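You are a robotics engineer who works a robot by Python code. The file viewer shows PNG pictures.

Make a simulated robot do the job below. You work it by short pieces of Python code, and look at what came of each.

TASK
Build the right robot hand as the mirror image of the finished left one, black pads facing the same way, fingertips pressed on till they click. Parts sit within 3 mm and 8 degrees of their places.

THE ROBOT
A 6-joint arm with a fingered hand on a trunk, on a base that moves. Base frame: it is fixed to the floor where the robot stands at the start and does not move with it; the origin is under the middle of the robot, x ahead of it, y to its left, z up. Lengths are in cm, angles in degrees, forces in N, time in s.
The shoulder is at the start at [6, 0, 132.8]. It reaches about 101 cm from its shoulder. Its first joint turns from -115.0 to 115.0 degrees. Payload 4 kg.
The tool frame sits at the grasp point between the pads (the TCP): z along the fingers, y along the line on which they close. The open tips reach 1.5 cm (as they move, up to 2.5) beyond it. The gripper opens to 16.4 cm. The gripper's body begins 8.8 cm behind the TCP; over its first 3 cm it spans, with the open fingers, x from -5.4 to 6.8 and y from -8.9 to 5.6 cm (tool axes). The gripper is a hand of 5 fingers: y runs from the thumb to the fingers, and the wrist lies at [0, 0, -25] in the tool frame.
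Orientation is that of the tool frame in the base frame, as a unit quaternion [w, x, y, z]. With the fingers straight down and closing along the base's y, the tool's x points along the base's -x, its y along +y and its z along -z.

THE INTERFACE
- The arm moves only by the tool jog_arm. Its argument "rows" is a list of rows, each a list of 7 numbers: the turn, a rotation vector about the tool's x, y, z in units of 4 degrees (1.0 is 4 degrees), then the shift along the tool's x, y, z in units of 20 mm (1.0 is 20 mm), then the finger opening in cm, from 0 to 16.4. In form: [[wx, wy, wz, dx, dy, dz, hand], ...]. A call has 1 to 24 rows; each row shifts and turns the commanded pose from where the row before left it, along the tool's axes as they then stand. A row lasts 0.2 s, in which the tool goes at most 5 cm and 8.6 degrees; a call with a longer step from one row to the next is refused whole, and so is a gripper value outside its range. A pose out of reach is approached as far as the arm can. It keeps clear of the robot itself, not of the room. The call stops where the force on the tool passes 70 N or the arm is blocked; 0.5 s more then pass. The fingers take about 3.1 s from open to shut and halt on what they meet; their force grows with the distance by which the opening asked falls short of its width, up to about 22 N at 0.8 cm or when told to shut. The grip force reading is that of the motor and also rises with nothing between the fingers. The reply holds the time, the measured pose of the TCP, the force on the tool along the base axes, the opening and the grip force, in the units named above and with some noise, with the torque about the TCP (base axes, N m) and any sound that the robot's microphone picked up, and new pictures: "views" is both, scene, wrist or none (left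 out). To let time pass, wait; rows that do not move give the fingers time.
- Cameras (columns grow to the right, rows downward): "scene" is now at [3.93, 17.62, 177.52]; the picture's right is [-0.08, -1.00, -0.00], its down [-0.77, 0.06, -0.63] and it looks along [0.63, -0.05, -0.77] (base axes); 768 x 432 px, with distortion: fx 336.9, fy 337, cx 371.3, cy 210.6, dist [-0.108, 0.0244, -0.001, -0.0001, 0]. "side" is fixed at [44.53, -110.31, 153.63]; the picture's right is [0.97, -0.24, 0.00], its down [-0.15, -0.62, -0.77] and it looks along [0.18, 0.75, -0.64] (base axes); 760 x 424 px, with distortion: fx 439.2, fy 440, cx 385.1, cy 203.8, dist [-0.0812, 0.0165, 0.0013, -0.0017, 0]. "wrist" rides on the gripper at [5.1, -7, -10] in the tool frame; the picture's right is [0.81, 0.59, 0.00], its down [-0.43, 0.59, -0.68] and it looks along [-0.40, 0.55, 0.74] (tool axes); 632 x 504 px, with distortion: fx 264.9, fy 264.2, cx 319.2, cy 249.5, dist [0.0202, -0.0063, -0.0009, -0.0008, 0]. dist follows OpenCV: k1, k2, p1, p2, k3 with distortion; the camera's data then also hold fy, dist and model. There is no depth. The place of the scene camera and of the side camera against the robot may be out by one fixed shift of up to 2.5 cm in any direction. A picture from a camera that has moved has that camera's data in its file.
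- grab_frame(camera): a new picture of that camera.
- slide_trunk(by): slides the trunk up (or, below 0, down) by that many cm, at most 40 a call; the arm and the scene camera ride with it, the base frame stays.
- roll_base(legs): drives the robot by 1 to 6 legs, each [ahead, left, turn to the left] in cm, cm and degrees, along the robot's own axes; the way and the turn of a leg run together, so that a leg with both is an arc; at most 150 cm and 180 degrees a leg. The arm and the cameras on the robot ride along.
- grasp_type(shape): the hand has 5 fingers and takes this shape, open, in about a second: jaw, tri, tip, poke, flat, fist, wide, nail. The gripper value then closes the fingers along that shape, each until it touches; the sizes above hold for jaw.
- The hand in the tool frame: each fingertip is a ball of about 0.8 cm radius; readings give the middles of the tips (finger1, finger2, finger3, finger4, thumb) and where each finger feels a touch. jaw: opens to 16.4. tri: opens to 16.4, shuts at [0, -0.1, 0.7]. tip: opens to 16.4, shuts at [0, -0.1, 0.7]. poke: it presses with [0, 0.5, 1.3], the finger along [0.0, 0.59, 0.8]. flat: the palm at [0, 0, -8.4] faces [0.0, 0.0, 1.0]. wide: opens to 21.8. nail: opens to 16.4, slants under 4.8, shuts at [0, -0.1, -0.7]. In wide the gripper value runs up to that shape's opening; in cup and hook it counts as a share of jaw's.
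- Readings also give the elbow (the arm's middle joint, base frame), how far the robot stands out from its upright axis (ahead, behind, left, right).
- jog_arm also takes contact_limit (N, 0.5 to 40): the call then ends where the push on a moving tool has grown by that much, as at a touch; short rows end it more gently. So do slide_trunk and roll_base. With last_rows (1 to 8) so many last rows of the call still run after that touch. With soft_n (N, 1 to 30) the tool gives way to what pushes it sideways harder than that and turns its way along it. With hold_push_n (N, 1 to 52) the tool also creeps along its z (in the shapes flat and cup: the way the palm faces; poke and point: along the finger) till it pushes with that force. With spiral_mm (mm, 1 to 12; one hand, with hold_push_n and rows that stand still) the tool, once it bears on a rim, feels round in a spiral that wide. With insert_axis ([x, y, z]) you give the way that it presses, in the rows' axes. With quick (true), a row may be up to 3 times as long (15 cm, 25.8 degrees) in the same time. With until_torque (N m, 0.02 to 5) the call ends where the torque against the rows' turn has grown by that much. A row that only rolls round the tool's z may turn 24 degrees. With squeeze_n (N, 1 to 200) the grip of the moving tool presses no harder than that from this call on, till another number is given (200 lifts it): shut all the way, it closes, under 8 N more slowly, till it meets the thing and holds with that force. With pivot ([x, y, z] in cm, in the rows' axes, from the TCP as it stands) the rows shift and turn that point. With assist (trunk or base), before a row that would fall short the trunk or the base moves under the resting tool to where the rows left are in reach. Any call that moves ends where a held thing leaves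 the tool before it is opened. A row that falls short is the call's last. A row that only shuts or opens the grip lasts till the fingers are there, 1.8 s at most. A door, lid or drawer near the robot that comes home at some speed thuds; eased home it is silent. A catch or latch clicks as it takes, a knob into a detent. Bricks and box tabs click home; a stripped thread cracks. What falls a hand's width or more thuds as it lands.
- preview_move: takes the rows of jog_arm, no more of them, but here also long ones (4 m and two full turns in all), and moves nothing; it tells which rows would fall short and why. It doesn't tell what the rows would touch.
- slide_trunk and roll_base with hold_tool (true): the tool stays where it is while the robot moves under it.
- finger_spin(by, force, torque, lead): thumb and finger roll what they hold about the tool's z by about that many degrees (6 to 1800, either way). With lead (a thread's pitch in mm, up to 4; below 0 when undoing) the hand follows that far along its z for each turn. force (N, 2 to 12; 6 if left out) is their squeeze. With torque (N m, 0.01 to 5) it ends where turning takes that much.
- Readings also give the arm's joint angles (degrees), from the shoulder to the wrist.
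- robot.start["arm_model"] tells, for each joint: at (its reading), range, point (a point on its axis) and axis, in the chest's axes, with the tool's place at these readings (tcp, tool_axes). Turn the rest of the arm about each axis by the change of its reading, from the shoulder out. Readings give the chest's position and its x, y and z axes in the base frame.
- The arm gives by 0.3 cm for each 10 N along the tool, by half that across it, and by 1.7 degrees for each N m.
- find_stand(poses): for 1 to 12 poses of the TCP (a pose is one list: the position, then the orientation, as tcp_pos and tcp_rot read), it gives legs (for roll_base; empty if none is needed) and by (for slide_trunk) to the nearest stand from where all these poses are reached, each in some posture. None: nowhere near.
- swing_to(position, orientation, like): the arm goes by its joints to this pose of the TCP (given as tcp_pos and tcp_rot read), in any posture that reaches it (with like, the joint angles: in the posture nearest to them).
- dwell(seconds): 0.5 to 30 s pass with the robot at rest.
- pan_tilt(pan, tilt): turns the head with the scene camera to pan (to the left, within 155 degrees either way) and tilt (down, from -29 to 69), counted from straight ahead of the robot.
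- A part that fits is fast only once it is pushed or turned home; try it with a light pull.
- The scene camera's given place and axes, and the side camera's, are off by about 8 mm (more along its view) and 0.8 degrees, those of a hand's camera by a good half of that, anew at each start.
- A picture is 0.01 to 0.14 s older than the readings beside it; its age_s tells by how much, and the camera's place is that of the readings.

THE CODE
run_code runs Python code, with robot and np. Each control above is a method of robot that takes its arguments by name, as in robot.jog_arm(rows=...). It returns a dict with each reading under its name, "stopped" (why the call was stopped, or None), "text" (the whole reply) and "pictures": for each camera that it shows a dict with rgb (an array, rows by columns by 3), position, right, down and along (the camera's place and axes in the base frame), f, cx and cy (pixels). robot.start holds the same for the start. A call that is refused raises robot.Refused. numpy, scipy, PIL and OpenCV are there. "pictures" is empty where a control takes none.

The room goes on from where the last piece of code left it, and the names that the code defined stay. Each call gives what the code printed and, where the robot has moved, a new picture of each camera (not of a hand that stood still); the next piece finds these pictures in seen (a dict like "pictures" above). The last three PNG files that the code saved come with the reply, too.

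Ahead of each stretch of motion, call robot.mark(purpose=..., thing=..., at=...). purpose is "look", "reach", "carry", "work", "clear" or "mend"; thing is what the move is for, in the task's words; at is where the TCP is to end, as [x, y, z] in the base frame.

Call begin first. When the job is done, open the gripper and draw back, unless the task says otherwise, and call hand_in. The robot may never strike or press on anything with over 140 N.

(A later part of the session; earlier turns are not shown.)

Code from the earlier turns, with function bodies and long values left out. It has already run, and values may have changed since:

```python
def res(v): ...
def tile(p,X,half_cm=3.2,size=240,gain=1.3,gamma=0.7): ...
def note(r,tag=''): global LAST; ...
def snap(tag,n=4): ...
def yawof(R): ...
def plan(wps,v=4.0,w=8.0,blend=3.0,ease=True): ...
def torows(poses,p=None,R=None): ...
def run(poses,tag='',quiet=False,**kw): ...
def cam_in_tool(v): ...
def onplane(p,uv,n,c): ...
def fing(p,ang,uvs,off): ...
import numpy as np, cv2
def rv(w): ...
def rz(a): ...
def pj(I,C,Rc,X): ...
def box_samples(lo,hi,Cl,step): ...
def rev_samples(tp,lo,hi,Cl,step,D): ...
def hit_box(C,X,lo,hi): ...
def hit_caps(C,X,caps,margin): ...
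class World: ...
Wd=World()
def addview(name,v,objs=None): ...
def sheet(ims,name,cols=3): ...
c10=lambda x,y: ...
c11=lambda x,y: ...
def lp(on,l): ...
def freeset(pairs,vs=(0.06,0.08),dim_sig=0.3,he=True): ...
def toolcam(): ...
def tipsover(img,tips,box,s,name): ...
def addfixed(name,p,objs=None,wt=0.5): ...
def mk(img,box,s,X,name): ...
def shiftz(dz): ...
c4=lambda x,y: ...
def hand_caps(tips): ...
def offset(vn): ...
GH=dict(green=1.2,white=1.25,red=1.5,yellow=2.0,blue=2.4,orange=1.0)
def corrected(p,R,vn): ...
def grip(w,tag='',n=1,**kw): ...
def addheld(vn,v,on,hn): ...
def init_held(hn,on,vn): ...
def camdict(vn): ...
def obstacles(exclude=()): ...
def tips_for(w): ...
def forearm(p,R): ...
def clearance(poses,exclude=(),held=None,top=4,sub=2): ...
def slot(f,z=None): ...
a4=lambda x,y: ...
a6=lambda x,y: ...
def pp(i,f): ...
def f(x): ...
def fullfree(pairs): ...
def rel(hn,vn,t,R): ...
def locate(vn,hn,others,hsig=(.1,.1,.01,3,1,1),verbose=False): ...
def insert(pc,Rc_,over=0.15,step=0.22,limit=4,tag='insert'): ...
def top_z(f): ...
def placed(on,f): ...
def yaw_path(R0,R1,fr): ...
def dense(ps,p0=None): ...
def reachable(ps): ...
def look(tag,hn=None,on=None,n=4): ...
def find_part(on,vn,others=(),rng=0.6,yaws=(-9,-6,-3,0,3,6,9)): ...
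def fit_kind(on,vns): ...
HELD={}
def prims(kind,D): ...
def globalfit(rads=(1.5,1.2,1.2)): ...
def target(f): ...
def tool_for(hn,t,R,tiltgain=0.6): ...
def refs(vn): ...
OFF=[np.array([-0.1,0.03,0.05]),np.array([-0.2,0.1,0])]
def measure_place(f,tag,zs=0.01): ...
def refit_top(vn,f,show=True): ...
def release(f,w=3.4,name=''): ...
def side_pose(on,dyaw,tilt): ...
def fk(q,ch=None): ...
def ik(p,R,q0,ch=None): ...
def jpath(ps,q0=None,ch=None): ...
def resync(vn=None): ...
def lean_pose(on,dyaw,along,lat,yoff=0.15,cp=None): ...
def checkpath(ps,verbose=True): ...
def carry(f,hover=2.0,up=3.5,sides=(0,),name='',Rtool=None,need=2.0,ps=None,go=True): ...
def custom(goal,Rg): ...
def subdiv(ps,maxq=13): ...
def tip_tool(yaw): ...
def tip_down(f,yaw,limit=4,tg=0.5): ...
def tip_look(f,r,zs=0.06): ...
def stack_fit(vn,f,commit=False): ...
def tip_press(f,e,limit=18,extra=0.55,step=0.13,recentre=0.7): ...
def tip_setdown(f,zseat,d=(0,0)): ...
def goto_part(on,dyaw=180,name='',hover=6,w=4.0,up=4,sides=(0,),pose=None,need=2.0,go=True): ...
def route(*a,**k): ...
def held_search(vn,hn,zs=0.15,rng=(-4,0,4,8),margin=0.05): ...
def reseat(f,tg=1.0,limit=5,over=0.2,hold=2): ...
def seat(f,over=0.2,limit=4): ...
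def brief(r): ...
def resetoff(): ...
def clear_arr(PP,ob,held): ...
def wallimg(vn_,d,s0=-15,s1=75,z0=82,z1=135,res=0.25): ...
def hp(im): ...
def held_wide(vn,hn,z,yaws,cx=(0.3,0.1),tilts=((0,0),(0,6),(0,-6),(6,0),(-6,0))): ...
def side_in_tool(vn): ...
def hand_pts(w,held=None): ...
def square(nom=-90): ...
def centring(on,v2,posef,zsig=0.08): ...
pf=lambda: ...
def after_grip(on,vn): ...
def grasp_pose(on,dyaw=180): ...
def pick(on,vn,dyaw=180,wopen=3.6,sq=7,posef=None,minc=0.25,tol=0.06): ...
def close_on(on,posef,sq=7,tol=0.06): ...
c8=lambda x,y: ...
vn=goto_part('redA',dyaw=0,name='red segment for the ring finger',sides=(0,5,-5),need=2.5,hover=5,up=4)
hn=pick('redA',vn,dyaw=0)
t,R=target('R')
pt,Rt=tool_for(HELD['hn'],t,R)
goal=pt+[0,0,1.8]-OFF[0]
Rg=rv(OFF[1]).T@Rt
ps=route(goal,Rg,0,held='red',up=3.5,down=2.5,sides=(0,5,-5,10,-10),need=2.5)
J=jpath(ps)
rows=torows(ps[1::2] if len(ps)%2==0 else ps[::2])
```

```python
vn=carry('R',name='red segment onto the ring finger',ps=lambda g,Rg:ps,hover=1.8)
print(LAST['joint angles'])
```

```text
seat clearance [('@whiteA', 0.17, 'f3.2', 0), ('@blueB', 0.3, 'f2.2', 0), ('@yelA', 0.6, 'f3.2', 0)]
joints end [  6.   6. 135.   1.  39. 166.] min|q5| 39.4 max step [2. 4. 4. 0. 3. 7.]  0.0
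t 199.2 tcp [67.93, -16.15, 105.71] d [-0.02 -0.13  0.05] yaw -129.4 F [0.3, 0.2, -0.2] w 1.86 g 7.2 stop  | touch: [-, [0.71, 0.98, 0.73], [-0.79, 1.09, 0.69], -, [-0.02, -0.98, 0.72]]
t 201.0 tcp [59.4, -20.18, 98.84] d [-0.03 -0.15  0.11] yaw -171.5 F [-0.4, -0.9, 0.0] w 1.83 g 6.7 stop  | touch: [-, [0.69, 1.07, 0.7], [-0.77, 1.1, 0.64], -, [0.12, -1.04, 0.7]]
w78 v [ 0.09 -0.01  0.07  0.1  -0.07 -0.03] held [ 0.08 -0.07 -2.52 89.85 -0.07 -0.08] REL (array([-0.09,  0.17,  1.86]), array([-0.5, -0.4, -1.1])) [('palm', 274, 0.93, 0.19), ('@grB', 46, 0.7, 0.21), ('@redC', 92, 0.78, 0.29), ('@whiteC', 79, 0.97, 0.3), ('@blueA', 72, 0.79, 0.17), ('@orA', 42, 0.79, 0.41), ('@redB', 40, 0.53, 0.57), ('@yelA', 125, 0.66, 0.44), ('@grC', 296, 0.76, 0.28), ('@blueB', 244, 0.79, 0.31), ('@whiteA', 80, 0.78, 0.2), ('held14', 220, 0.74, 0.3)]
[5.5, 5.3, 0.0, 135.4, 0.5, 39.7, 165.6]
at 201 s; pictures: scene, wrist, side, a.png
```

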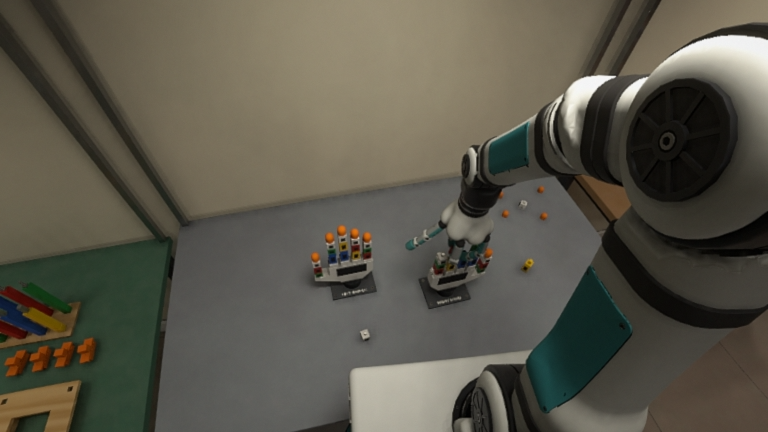

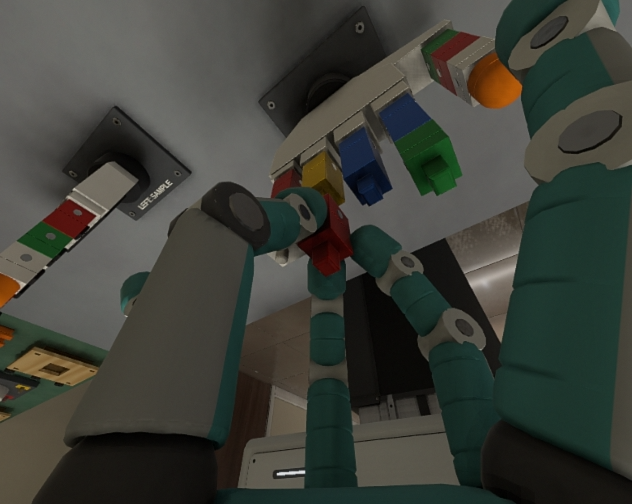

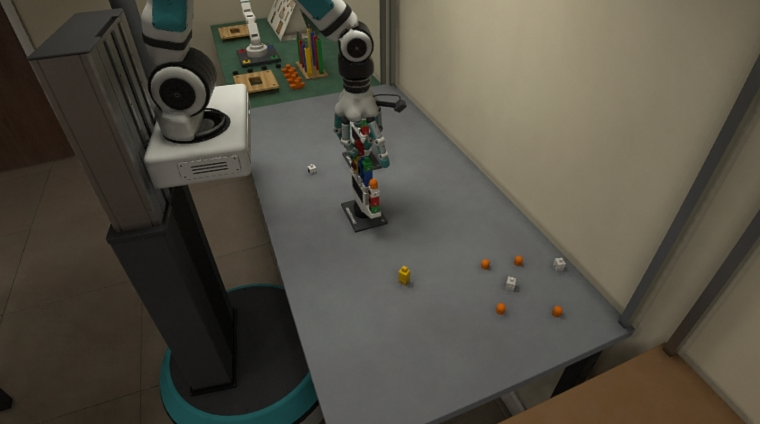

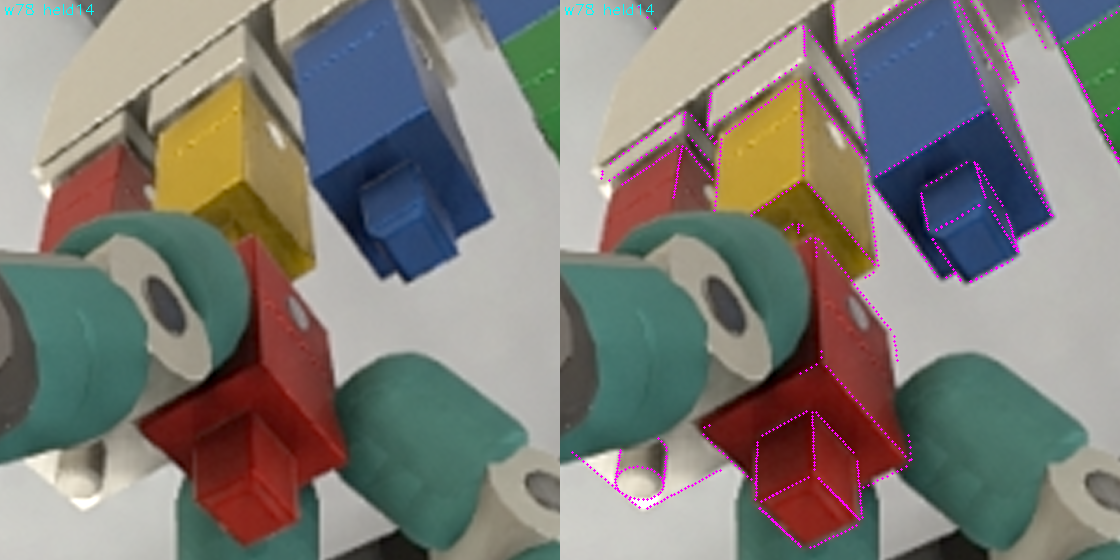

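```python
e=seat('R'); print(e)
```

```text
w79 v [ 0.01 -0.06  0.06  0.03 -0.02  0.02] held [ 0.12 -0.11 -2.53 87.98 -0.8  -0.55] REL (array([-0.09, -0.07,  1.38]), array([-0.3,  0.6, -2. ])) [('palm', 301, 0.91, 0.2), ('@grB', 50, 0.74, 0.31), ('@redC', 94, 0.72, 0.42), ('@whiteC', 71, 0.96, 0.2), ('@blueA', 107, 0.92, 0.18), ('@orA', 36, 0.81, 0.43), ('@redB', 40, 0.68, 0.55), ('@yelA', 124, 0.72, 0.3), ('@grC', 306, 0.77, 0.2), ('@blueB', 252, 0.74, 0.3), ('@whiteA', 83, 0.73, 0.2), ('held14', 219, 0.71, 0.34)]
t 204.1 tcp [59.29, -20.13, 97.16] d [ 0.05 -0.19  0.45] yaw -168.7 F [1.0, 0.7, 1.0] w 1.81 g 7.1 stop stopped in row 9: the force on the tool chang | touch: [-, [0.81, 0.91, 0.73], [-0.73, 1.18, 0.68], -, [-0.05, -1.06, 0.68]]
w80 v [ 0.04  0.02  0.05  0.08  0.03 -0.05] held [ 0.11 -0.11 -2.6  88.82 -1.38 -0.09] REL (array([-0.05,  0.02,  0.1 ]), array([0.2, 1.2, 0.6])) [('palm', 313, 0.88, 0.2), ('@grB', 55, 0.6, 0.33), ('@redC', 91, 0.64, 0.43), ('@whiteC', 69, 0.99, 0.2), ('@blueA', 115, 0.91, 0.17), ('@orA', 32, 0.75, 0.42), ('@redB', 22, 0.41, 0.67), ('@yelA', 86, 0.69, 0.3), ('@grC', 320, 0.82, 0.2), ('@blueB', 265, 0.73, 0.3), ('@whiteA', 136, 0.76, 0.3), ('held14', 213, 0.83, 0.3)]
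(array([-0.05,  0.02,  0.1 ]), array([0.2, 1.2, 0.6]))
at 204 s; pictures: scene, wrist, side, a.png
```

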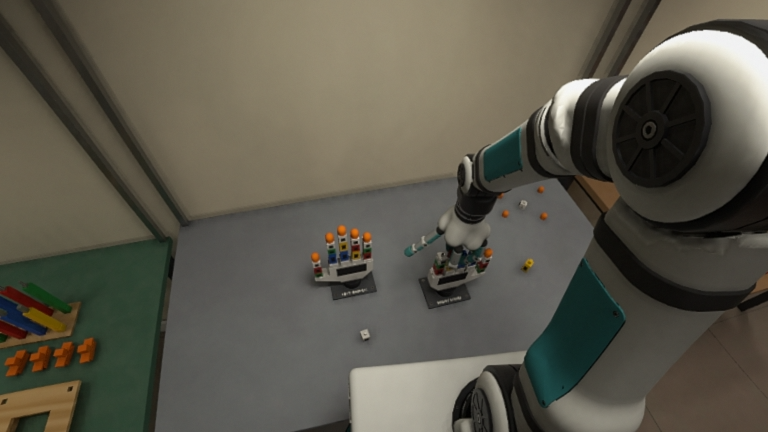

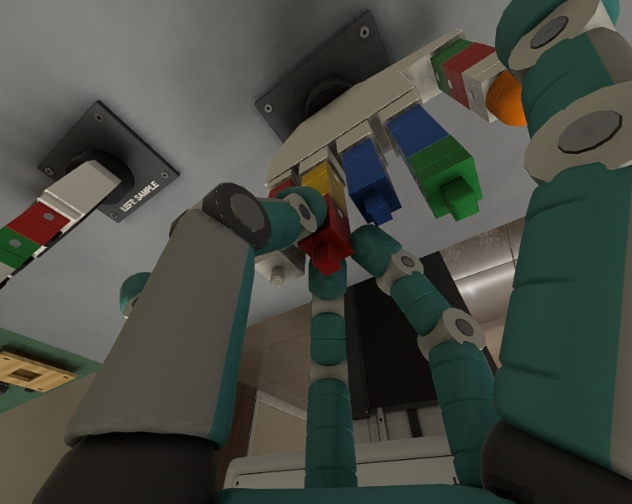

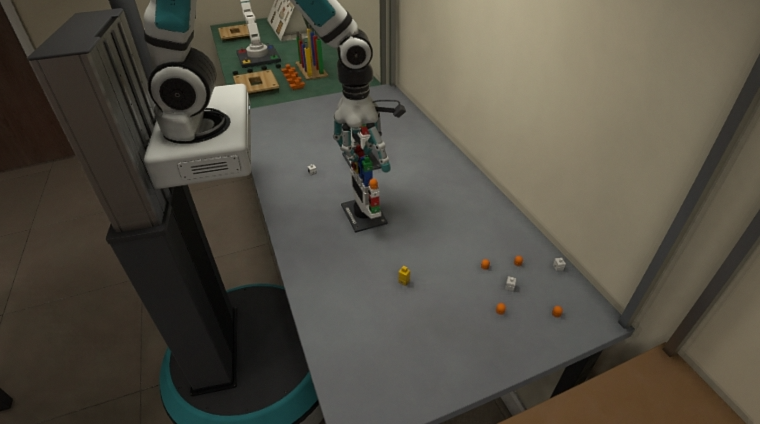

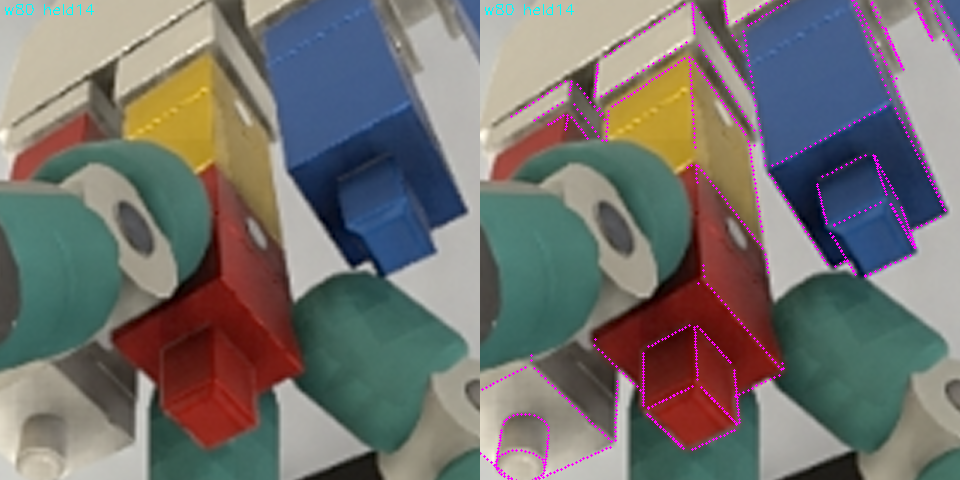

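```python
release('R',w=3.3,name='red segment on the ring finger')
resetoff()
vn=goto_part('yelB',dyaw=180,name='yellow segment for the middle finger',sides=(0,5,-5),need=2.5,hover=5,up=4.5)
```

```text
t 206.3 tcp [59.34, -20.07, 97.05] d [ 0.1  -0.13 -0.01] yaw -168.7 F [0.2, 0.3, -0.3] w 3.41 g 0.0 stop  | mean force: [0.23, -0.01, 0.51]
placed @redA [-0.   -1.41 16.55  1.7   0.64  0.95] v [ 0.01 -0.03  0.06] [('@yelA', 89, 0.89, 0.12), ('@redA', 265, 0.84, 0.2)]
route 19 rows, margin 0.09 (0.44, '@redA', 'f2.2', np.int64(0)) ends 0.45 2.58 [ 59.8 -23.1 103.1] [ 61.5 -33.2 103.1]
joints end [ 37.  38. 110.   0.  32.  13.] min|q5| 31.9 max step [ 3.  3.  2.  0.  5. 11.]  0.0
t 211.2 tcp [63.8, -46.71, 85.86] d [ 0.01 -0.25 -0.08] yaw -50.5 F [0.3, 0.5, 0.4] w 3.97 g 0.2 stop  | 
yelB [ 63.71 -46.29 131.2 ] moved [0.03 0.04 1.4 ] [('w82', 'yelB', 238, 0.8, 0.21)]
at 211 s; pictures: scene, wrist, side, b.png, a.png
```

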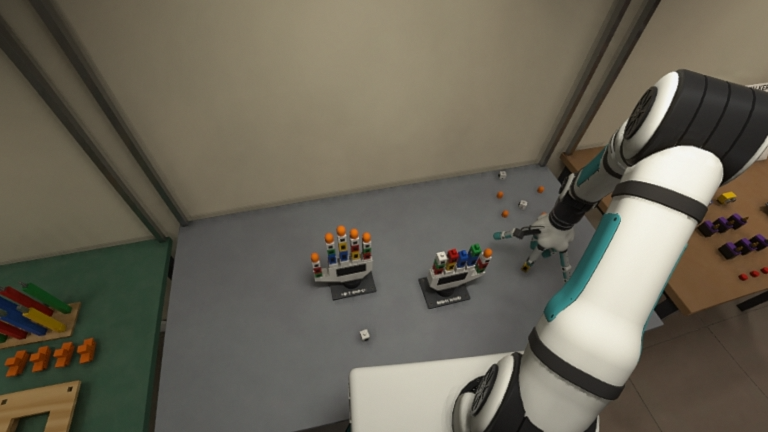

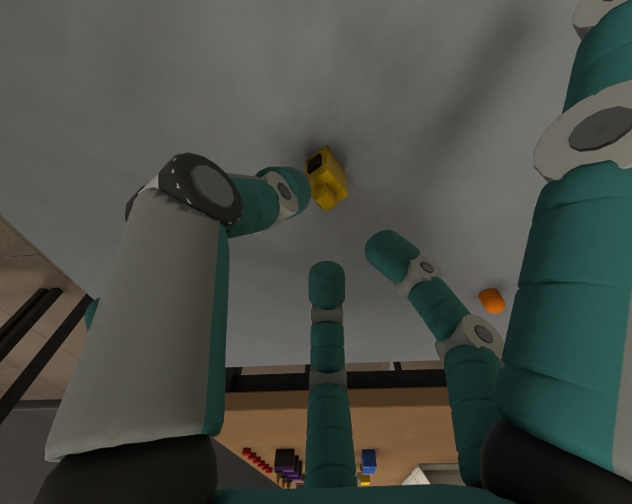

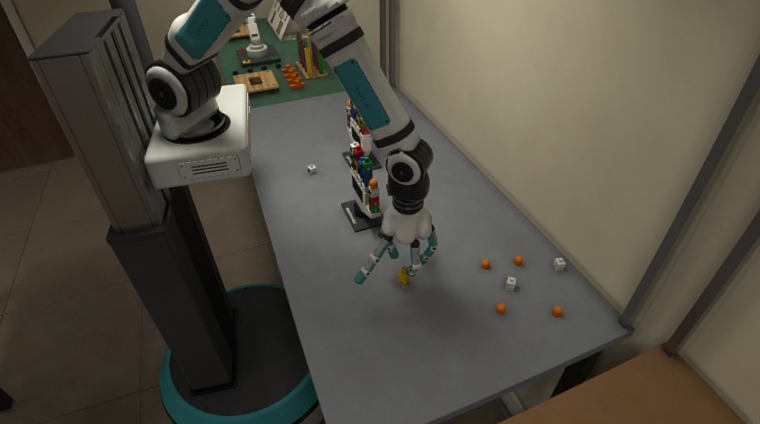

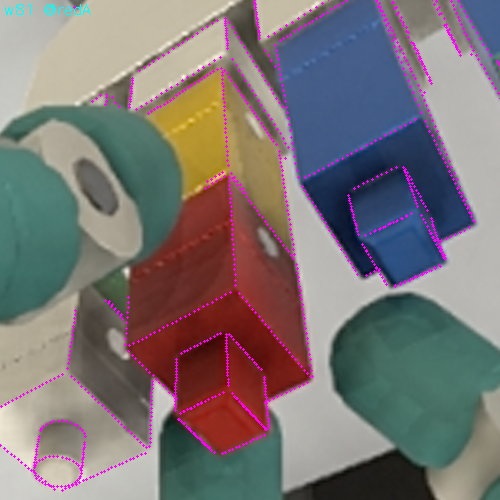

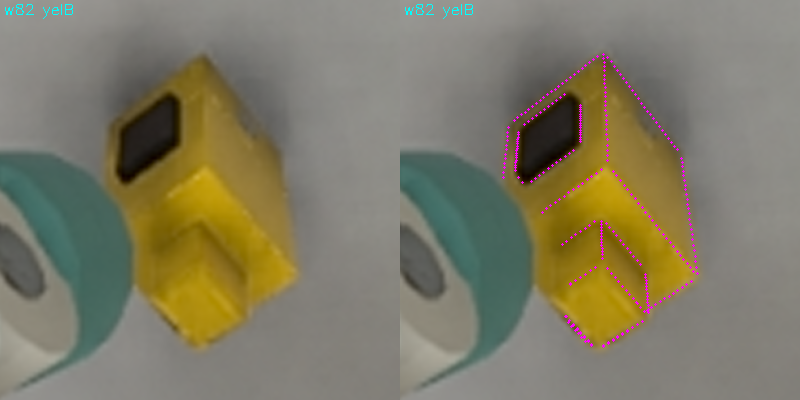

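```python
GH['yellow']=2.4
hn=pick('yelB',vn); resetoff()
if hn and square(): vn=carry('M',name='yellow segment onto the middle finger',sides=(0,5,-5),need=2.5,hover=1.8)
```

```text
down clearance ('@orA', (4.59, 'cam', 1))
joints end [ 37.  45. 108.   1.  27.  11.] min|q5| 26.7 max step [0. 2. 1. 0. 2. 1.]  0.0
yelB [ 63.66 -46.32 131.39] moved [-0.06 -0.03  0.19] [('w83', 'yelB', 278, 0.87, 0.29)]
centring (tool x,y,z) [-0.09  0.03  0.08] yaw -0.0 (278, 0.9, 0.21) tips [[1.54, 2.12, 0.62], [-1.58, 2.05, 0.71]] [-0.01, -2.64, 0.61]
yelB [ 63.71 -46.38 131.23] moved [ 0.05 -0.03 -0.04] [('w84', 'yelB', 281, 0.85, 0.21)]
centring (tool x,y,z) [-0.06  0.05 -0.  ] yaw -0.0 (280, 0.88, 0.2) tips [[1.54, 2.12, 0.62], [-1.58, 2.05, 0.71]] [-0.01, -2.64, 0.61]
t 213.8 tcp [63.8, -46.64, 81.05] d [ 0.04 -0.32 -0.03] yaw -48.7 F [-0.3, 0.4, -0.5] w 2.26 g 7.1 stop  | mean force: [-0.03, -0.3, 0.47] | touch: [-, [0.83, 0.88, 0.58], [-0.89, 0.95, 0.62], -, [0.01, -1.23, 0.58]]
expected [  0.07  -0.13  -3.09 -90.02  -0.14  -0.07] held [  0.05  -0.06  -3.08 -90.01   0.14  -0.69] (241, 0.87, 0.19)
route 13 rows, margin 0.10 (0.57, '@blueB', 'held', np.int64(12)) ends -0.01 0.57 [ 66.7 -33.7 104.5] [ 65.2 -24.7 104.5]
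seat clearance [('@grC', 0.38, 'f3.2', 0), ('@redA', 0.47, 'f2.2', 0), ('@blueB', 1.0, 'f3.2', 0)]
joints end [ 10.   4. 134.   1.  42. -18.] min|q5| 28.3 max step [4. 5. 6. 0. 4. 4.]  0.0
t 217.5 tcp [60.01, -22.77, 100.6] d [ 0.17 -0.06  0.15] yaw 7.7 F [-0.2, 0.2, -0.9] w 2.15 g 7.5 stop  | touch: [-, [0.98, 0.87, 0.62], [-0.94, 0.92, 0.71], -, [-0.06, -1.25, 0.78]]
w86 v [ 0.03 -0.    0.01 -0.04 -0.01 -0.05] held [ -0.02  -0.06  -3.08 -90.54  -0.08   0.74] REL (array([-0.14,  0.02,  1.88]), array([-1.3, -0.4, -0.4])) [('palm', 351, 0.82, 0.21), ('@grB', 22, 0.55, 0.42), ('@redC', 7, 0.57, 0.57), ('@blueA', 56, 0.73, 0.13), ('@redB', 97, 0.9, 0.2), ('@yelA', 121, 0.59, 0.33), ('@grC', 29, 0.69, 0.43), ('@grA', 104, 0.89, 0.32), ('@blueB', 177, 0.85, 0.19), ('@whiteA', 248, 0.8, 0.31), ('@redA', 295, 0.61, 0.42), ('held15', 240, 0.89, 0.2)]
at 218 s; pictures: scene, wrist, side, b.png, a.png
```

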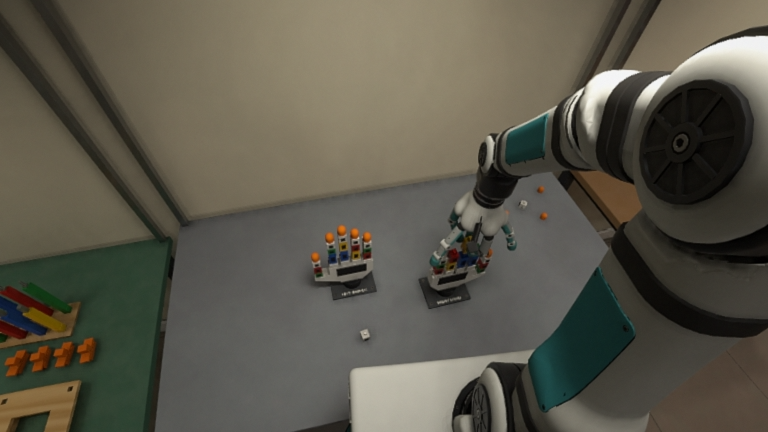

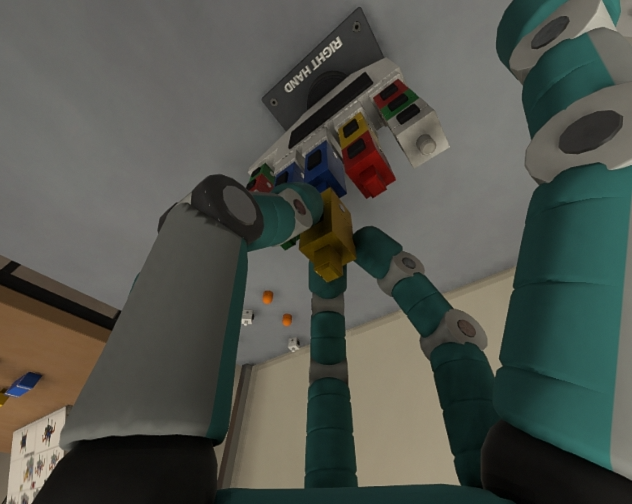

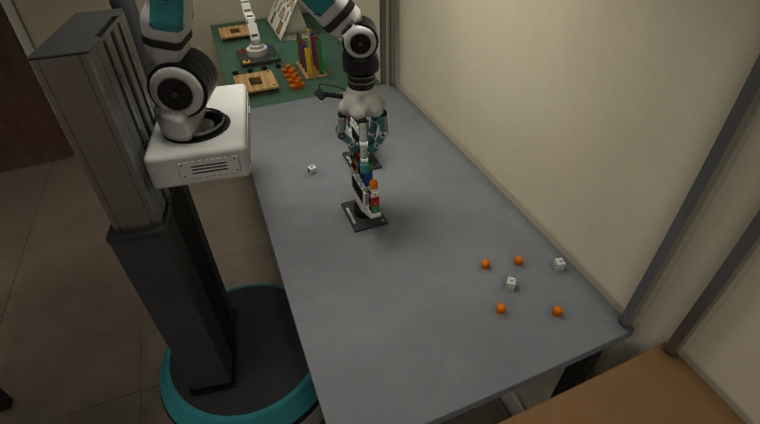

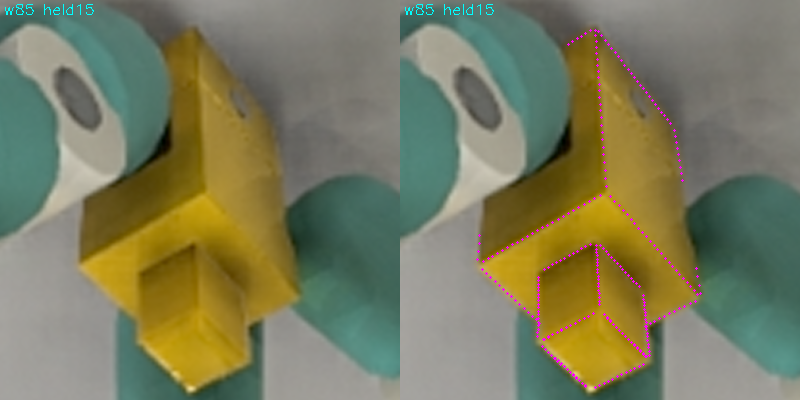

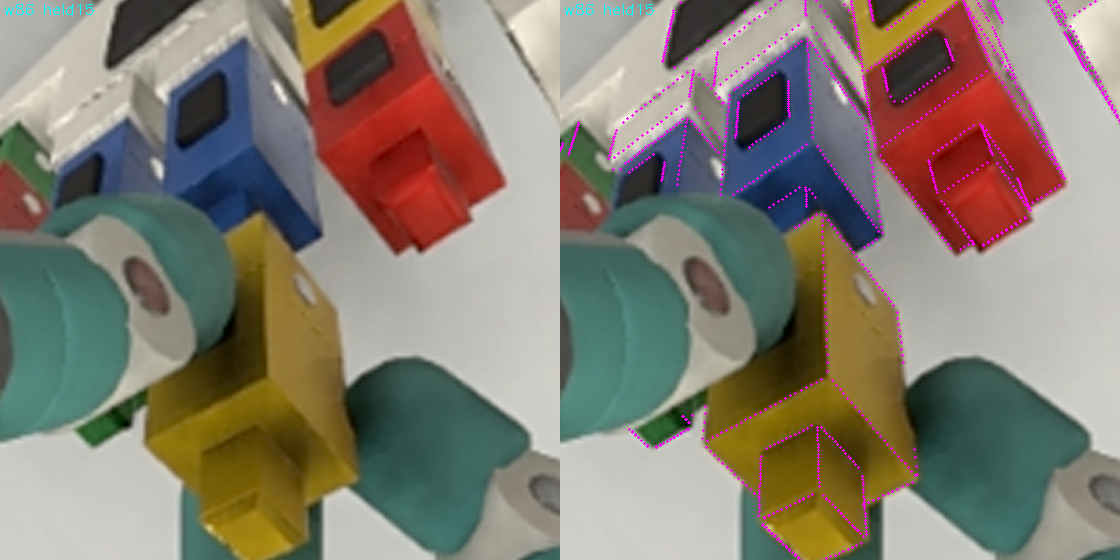

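```python
e=seat('M'); print(e)
```

```text
w87 v [ 0.04  0.03  0.08 -0.04 -0.04 -0.02] held [ -0.04  -0.08  -3.08 -90.61  -0.31   0.9 ] REL (array([ 0.07, -0.04,  1.29]), array([-0.2,  0.1, -0.4])) [('palm', 343, 0.82, 0.21), ('@grB', 20, 0.75, 0.3), ('@blueA', 42, 0.83, 0.17), ('@redB', 87, 0.78, 0.2), ('@yelA', 128, 0.62, 0.37), ('@grC', 62, 0.68, 0.41), ('@grA', 75, 0.88, 0.21), ('@blueB', 150, 0.85, 0.2), ('@whiteA', 215, 0.87, 0.21), ('@redA', 305, 0.68, 0.42), ('held15', 240, 0.85, 0.19)]
t 220.6 tcp [59.9, -22.87, 98.64] d [ 0.15 -0.2   0.13] yaw 8.4 F [-0.7, 0.3, 1.1] w 2.16 g 7.1 stop stopped in row 8: the force on the tool chang | touch: [-, [0.88, 0.9, 0.69], [-0.88, 0.88, 0.52], -, [-0.03, -1.33, 0.73]]
w88 v [ 0.06  0.03  0.1  -0.01 -0.06 -0.14] held [ -0.09  -0.11  -3.02 -90.01  -0.57   1.64] REL (array([-0.05,  0.08,  0.08]), array([-1. , -0.3,  0.7])) [('palm', 362, 0.76, 0.3), ('@grB', 13, 0.77, 0.43), ('@blueA', 27, 0.89, 0.13), ('@orA', 6, 0.67, 0.38), ('@redB', 105, 0.77, 0.29), ('@yelA', 131, 0.65, 0.34), ('@grC', 118, 0.61, 0.42), ('@grA', 116, 0.88, 0.24), ('@blueB', 132, 0.61, 0.43), ('@whiteA', 279, 0.82, 0.29), ('@redA', 328, 0.69, 0.34), ('held15', 245, 0.82, 0.2)]
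(array([-0.05,  0.08,  0.08]), array([-1. , -0.3,  0.7]))
at 221 s; pictures: scene, wrist, side, a.png
```

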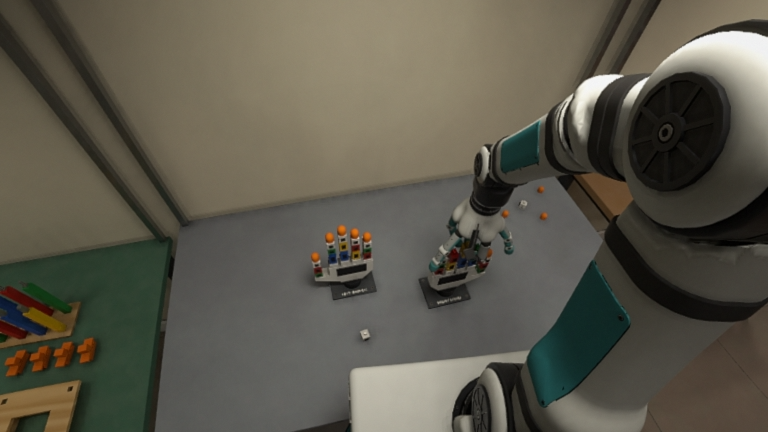

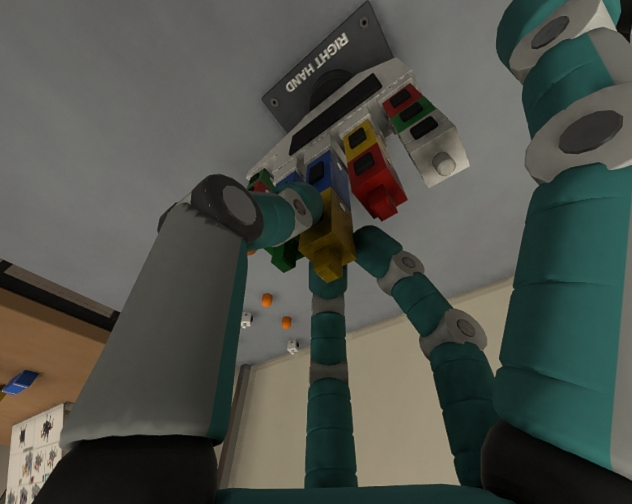

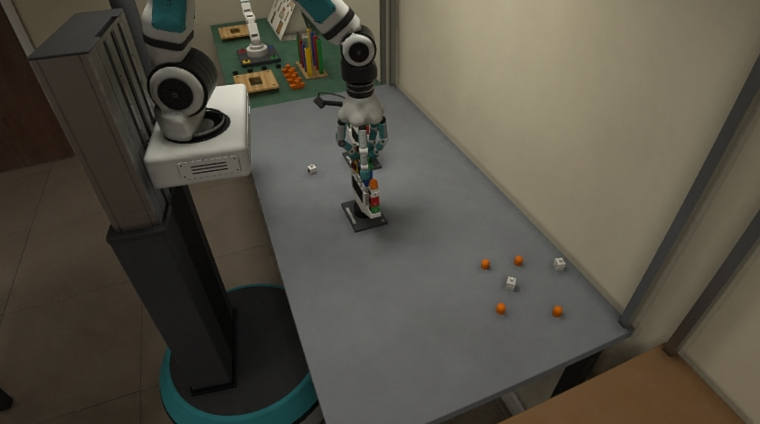

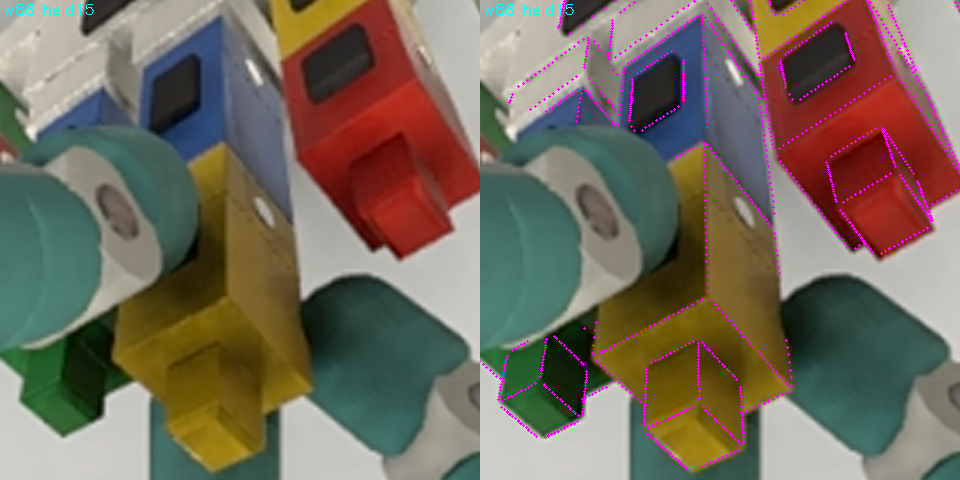

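```python
release('M',w=3.3,name='yellow segment on the middle finger')
resetoff()
pg,Rg=grasp_pose('whiteB',180); print(np.round(pg,2),yawof(Rg),clearance([(pg,Rg,3.6)],exclude=['whiteB'],top=4,sub=1)); print(np.round(jpath([(pg+[0,0,h],Rg,3.6) for h in (20,15,10,5,0)]),1))
goto_part('whiteB',dyaw=180,name='white segment for the ring finger',sides=(0,5,-5),need=2.5,hover=5,up=4,go=False)
```

```text
t 222.1 tcp [59.93, -22.89, 98.6] d [ 0.18 -0.22 -0.06] yaw 8.4 F [-0.2, 0.5, -0.3] w 3.2 g 0.1 stop  | mean force: [-0.43, 0.23, 0.62]
placed @yelB [-0.05  1.41 17.76 -0.07 -0.26 -0.19] v [0.06 0.03 0.11] [('@blueB', 154, 0.8, 0.2), ('@yelB', 282, 0.85, 0.19)]
[48.76  0.94 79.94] 11.926828226316244 [('table', (0.48, 'f2.2', 0)), ('left', (6.99, 'f3.1', 0)), ('palm', (8.1, 'f4.2', 0)), ('@redB', (13.44, 'f4.1', 0))]
[[-35.7  -3.8 143.8   0.1  40.   23.7   0. ]
 [-35.7   4.5 145.    0.1  30.4  23.6   0. ]
 [-35.7  13.9 144.9   0.1  21.1  23.6   0. ]
 [-35.7  24.1 143.4   0.2  12.5  23.5   0. ]
 [-35.7  34.3 140.7   0.5   4.9  23.2   0. ]]
route 12 rows, margin 0.10 (0.17, '@yelB', 'f3.2', np.int64(0)) ends 0.17 3.26 [ 58.4 -19.8 104.2] [ 54.3 -10.9 104.2]
joints end [-36.  24. 143.   0.  12.  24.] min|q5| 12.5 max step [6. 6. 3. 0. 6. 6.]  0.0
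NOT GOING
at 222 s; pictures: scene, wrist, side, b.png
```

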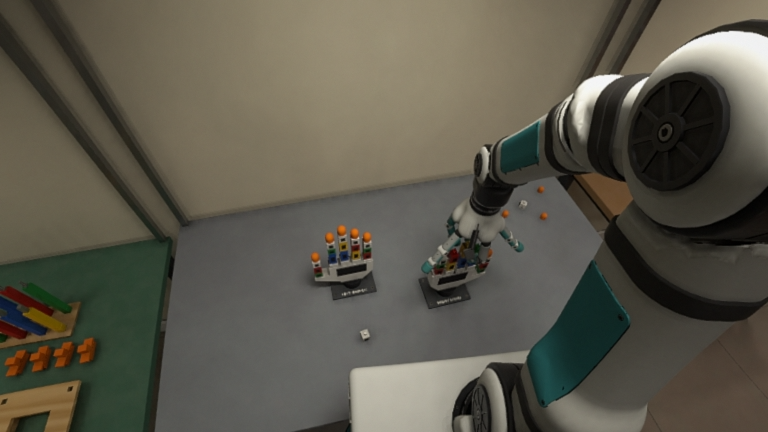

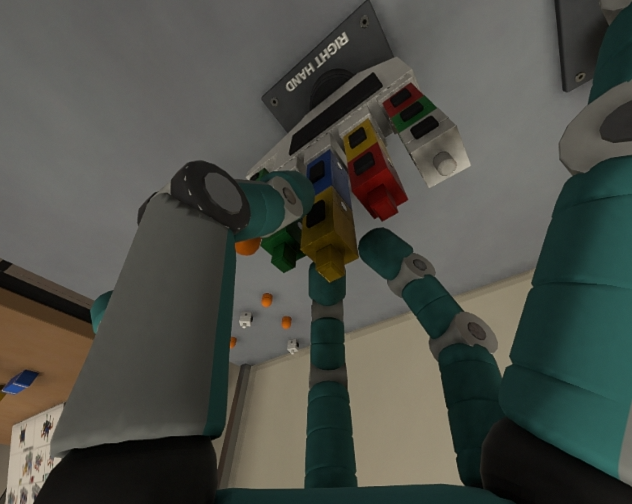

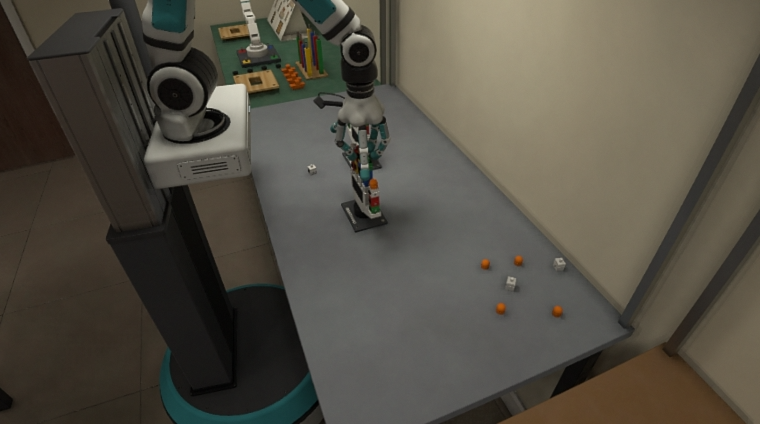

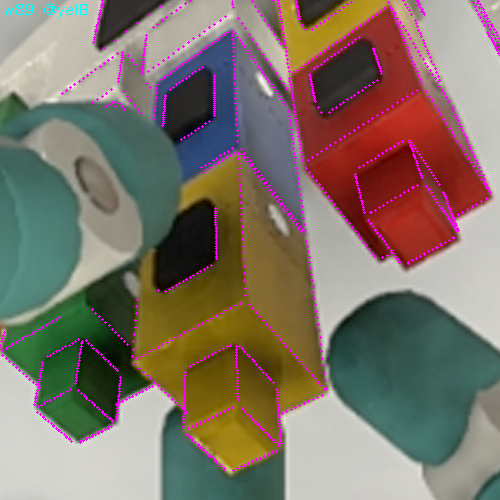

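```python
vn=goto_part('whiteB',dyaw=180,name='white segment for the ring finger',sides=(0,5,-5),need=2.5,hover=5,up=4)
```

```text
route 12 rows, margin 0.10 (0.17, '@yelB', 'f3.2', np.int64(0)) ends 0.17 3.26 [ 58.4 -19.8 104.2] [ 54.3 -10.9 104.2]
joints end [-36.  24. 143.   0.  12.  24.] min|q5| 12.5 max step [6. 6. 3. 0. 6. 6.]  0.0
t 224.9 tcp [48.69, 0.71, 85.04] d [-0.07 -0.23  0.1 ] yaw 11.8 F [0.2, -0.4, 0.4] w 3.88 g 0.1 stop  | 
whiteB [ 48.52   1.11 196.62] moved [-0.07  0.2   4.69] [('w90', 'whiteB', 205, 0.73, 0.21)]
at 225 s; pictures: scene, wrist, side, a.png
```

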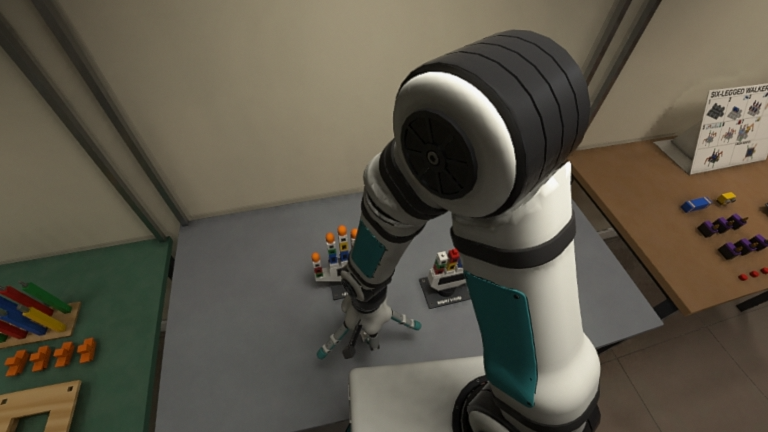

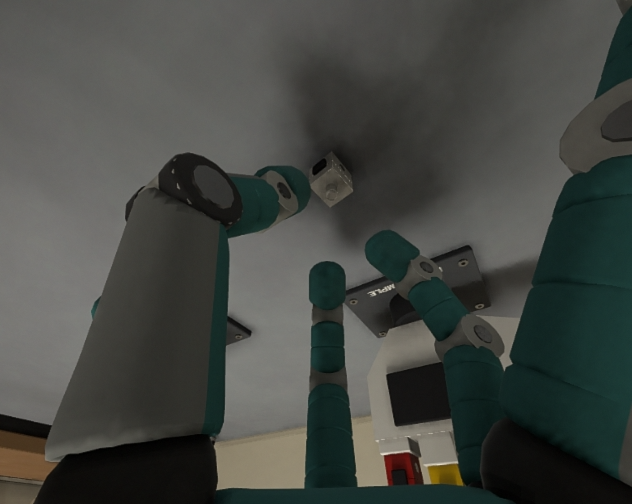

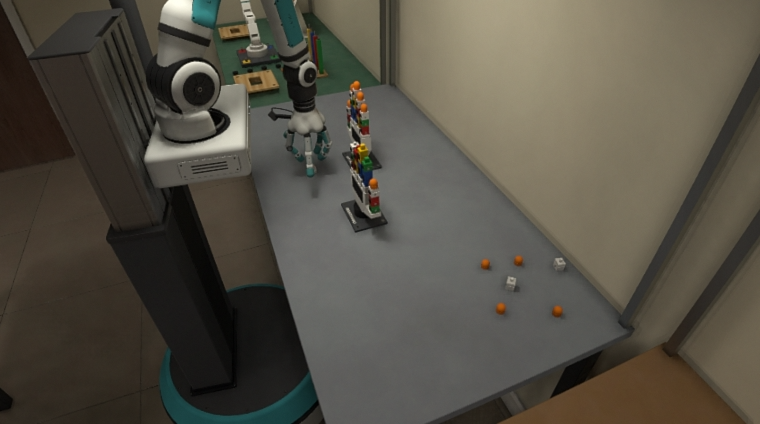

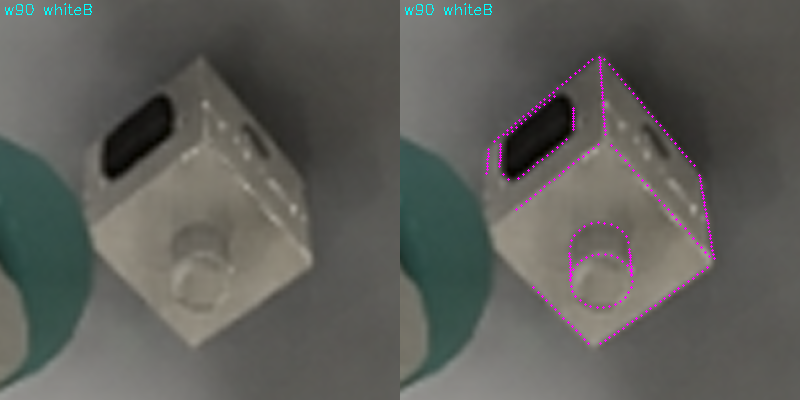

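```python
hn=pick('whiteB',vn); resetoff()
if hn and square(): vn=carry('R',name='white segment onto the ring finger',sides=(0,5,-5),need=2.5,hover=1.8)
```

```text
down clearance ('left', (6.73, 'f3.0', 3))
joints end [-36.  35. 140.   2.   5.  18.] min|q5| 4.7 max step [0. 4. 1. 1. 3. 3.]  0.0
whiteB [ 48.52   1.11 197.01] moved [-0.    0.    0.39] [('w91', 'whiteB', 257, 0.78, 0.32)]
centring (tool x,y,z) [-0.02 -0.12 -0.04] yaw 0.5 (255, 0.81, 0.29) tips [[1.65, 2.24, 0.65], [-1.61, 2.08, 0.66]] [-0.01, -2.69, 0.7]
t 227.2 tcp [48.82, 1.09, 79.81] d [ 0.06 -0.25 -0.05] yaw 16.5 F [0.2, -0.5, -0.7] w 2.13 g 7.3 stop  | mean force: [0.06, -0.2, 0.28] | touch: [-, [0.9, 1.0, 0.78], [-0.9, 0.99, 0.67], -, [-0.02, -1.33, 0.64]]
expected [  0.02  -0.29  -1.96 -89.59   0.12  -0.07] held [  0.03  -0.07  -1.9  -90.19   0.02  -0.87] (207, 0.89, 0.18)
route 12 rows, margin 0.10 (0.49, '@redA', 'held', np.int64(11)) ends -0.13 0.49 [ 54.1  -9.3 103.4] [ 58.2 -17.4 103.4]
seat clearance [('@yelB', 0.24, 'f3.2', 0), ('@redA', 0.51, 'f5.2', 0), ('@whiteA', 0.72, 'f2.2', 0)]
joints end [  6.   3. 135.   1.  43. -16.] min|q5| 7.2 max step [6. 7. 3. 1. 6. 6.]  0.0
t 230.1 tcp [59.65, -20.08, 101.01] d [ 0.21 -0.15  0.14] yaw 9.6 F [0.2, 0.0, -0.2] w 2.16 g 6.6 stop  | touch: [-, [0.34, 1.07, 0.52], [-1.09, 1.04, 0.62], -, [-0.27, -1.13, 0.56]]
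w93 v [ 0.04  0.01 -0.02  0.12 -0.08 -0.02] held [  0.08  -0.05  -1.9  -91.37   1.45  -1.2 ] REL (array([-0.18,  0.26,  1.88]), array([ 0.8,  1.4, -1.1])) [('palm', 327, 0.84, 0.19), ('@blueA', 7, 0.71, 0.07), ('@redB', 93, 0.98, 0.2), ('@yelA', 124, 0.61, 0.45), ('@grC', 18, 0.78, 0.3), ('@grA', 81, 0.56, 0.32), ('@blueB', 77, 0.83, 0.36), ('@whiteA', 238, 0.75, 0.3), ('@redA', 189, 0.73, 0.32), ('@yelB', 78, 0.77, 0.2), ('held16', 180, 0.24, 0.55)]
at 230 s; pictures: scene, wrist, side, b.png, a.png
```

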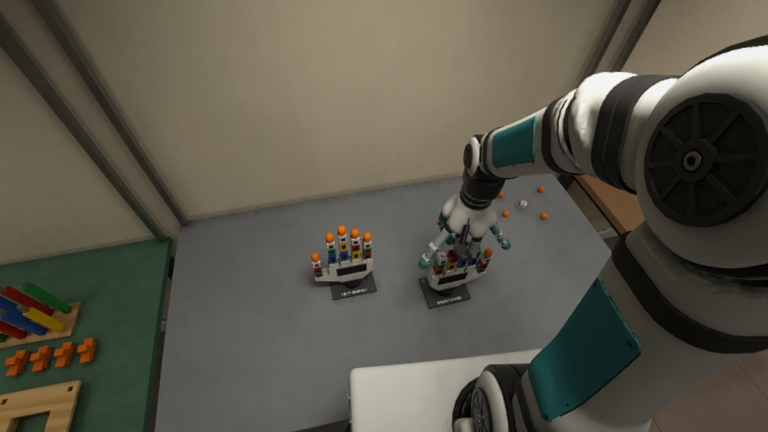

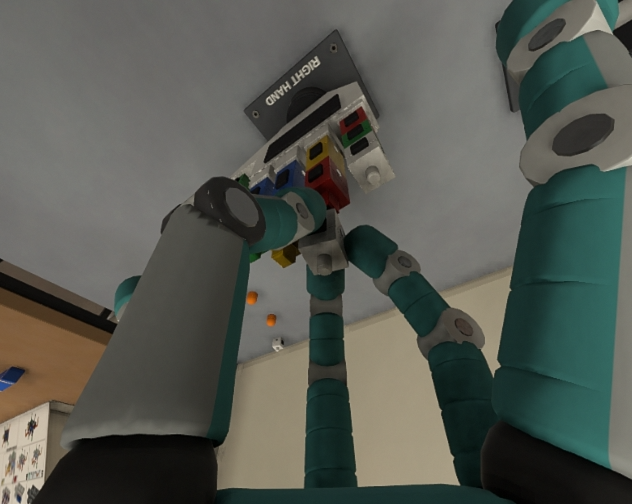

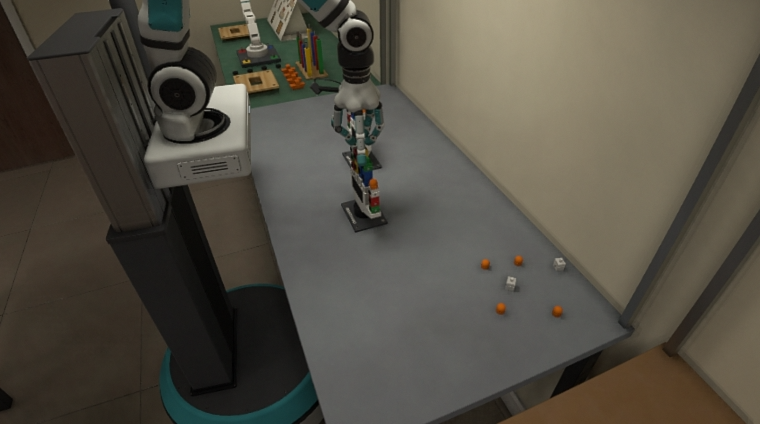

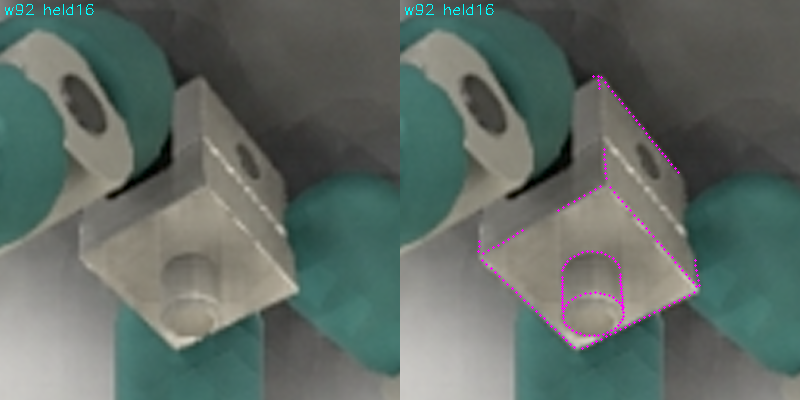

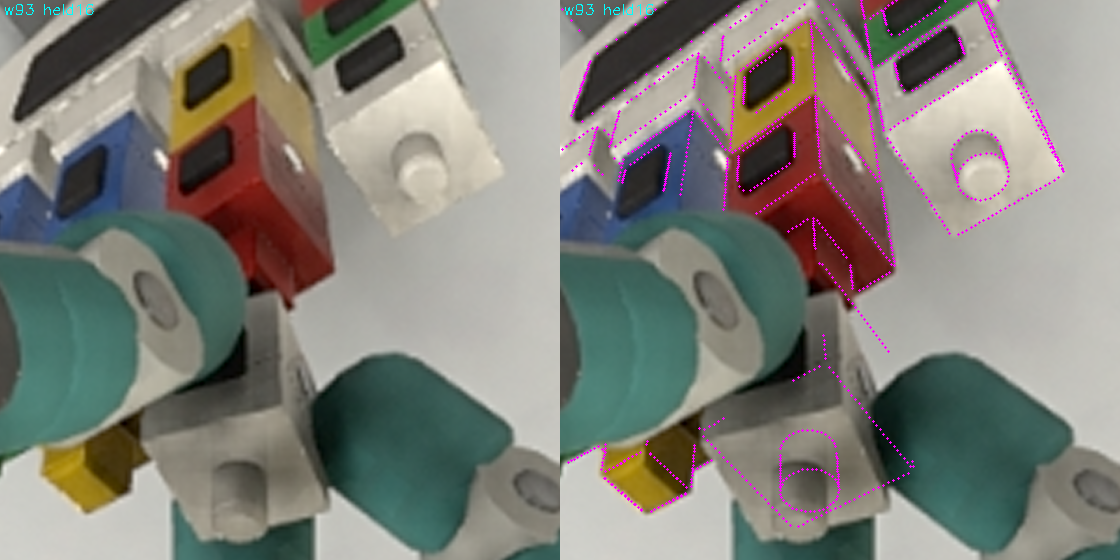

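```python
hn=HELD['hn']; vn=HELD['vn']; o_old=Wd.P['o.'+hn].copy()
held_wide(vn,hn,-1.9,(-120,-112,-105,-98,-90,-80,-72),cx=(0.2,0.1),tilts=((0,0),(0,8),(0,-8),(8,0),(-8,0),(8,8),(8,-8),(-8,8),(-8,-8)))
sheet([Wd.show(vn,[hn],size=560,half=52,centre=(330,232),gain=1.7,draw=d) for d in (0,1)],'a.png',2)
```

```text
(0.87, 0.2, 210) [   0.31    0.11   -1.86 -105.38   -1.18    1.37]
(0.87, 0.19, 209) [   0.31    0.11   -1.85 -105.4    -1.2     1.37]
(0.87, 0.19, 211) [   0.31    0.12   -1.86 -105.36   -1.13    1.37]
(0.87, 0.19, 211) [   0.31    0.11   -1.86 -105.39   -1.19    1.37]
at 230 s; pictures: a.png
```

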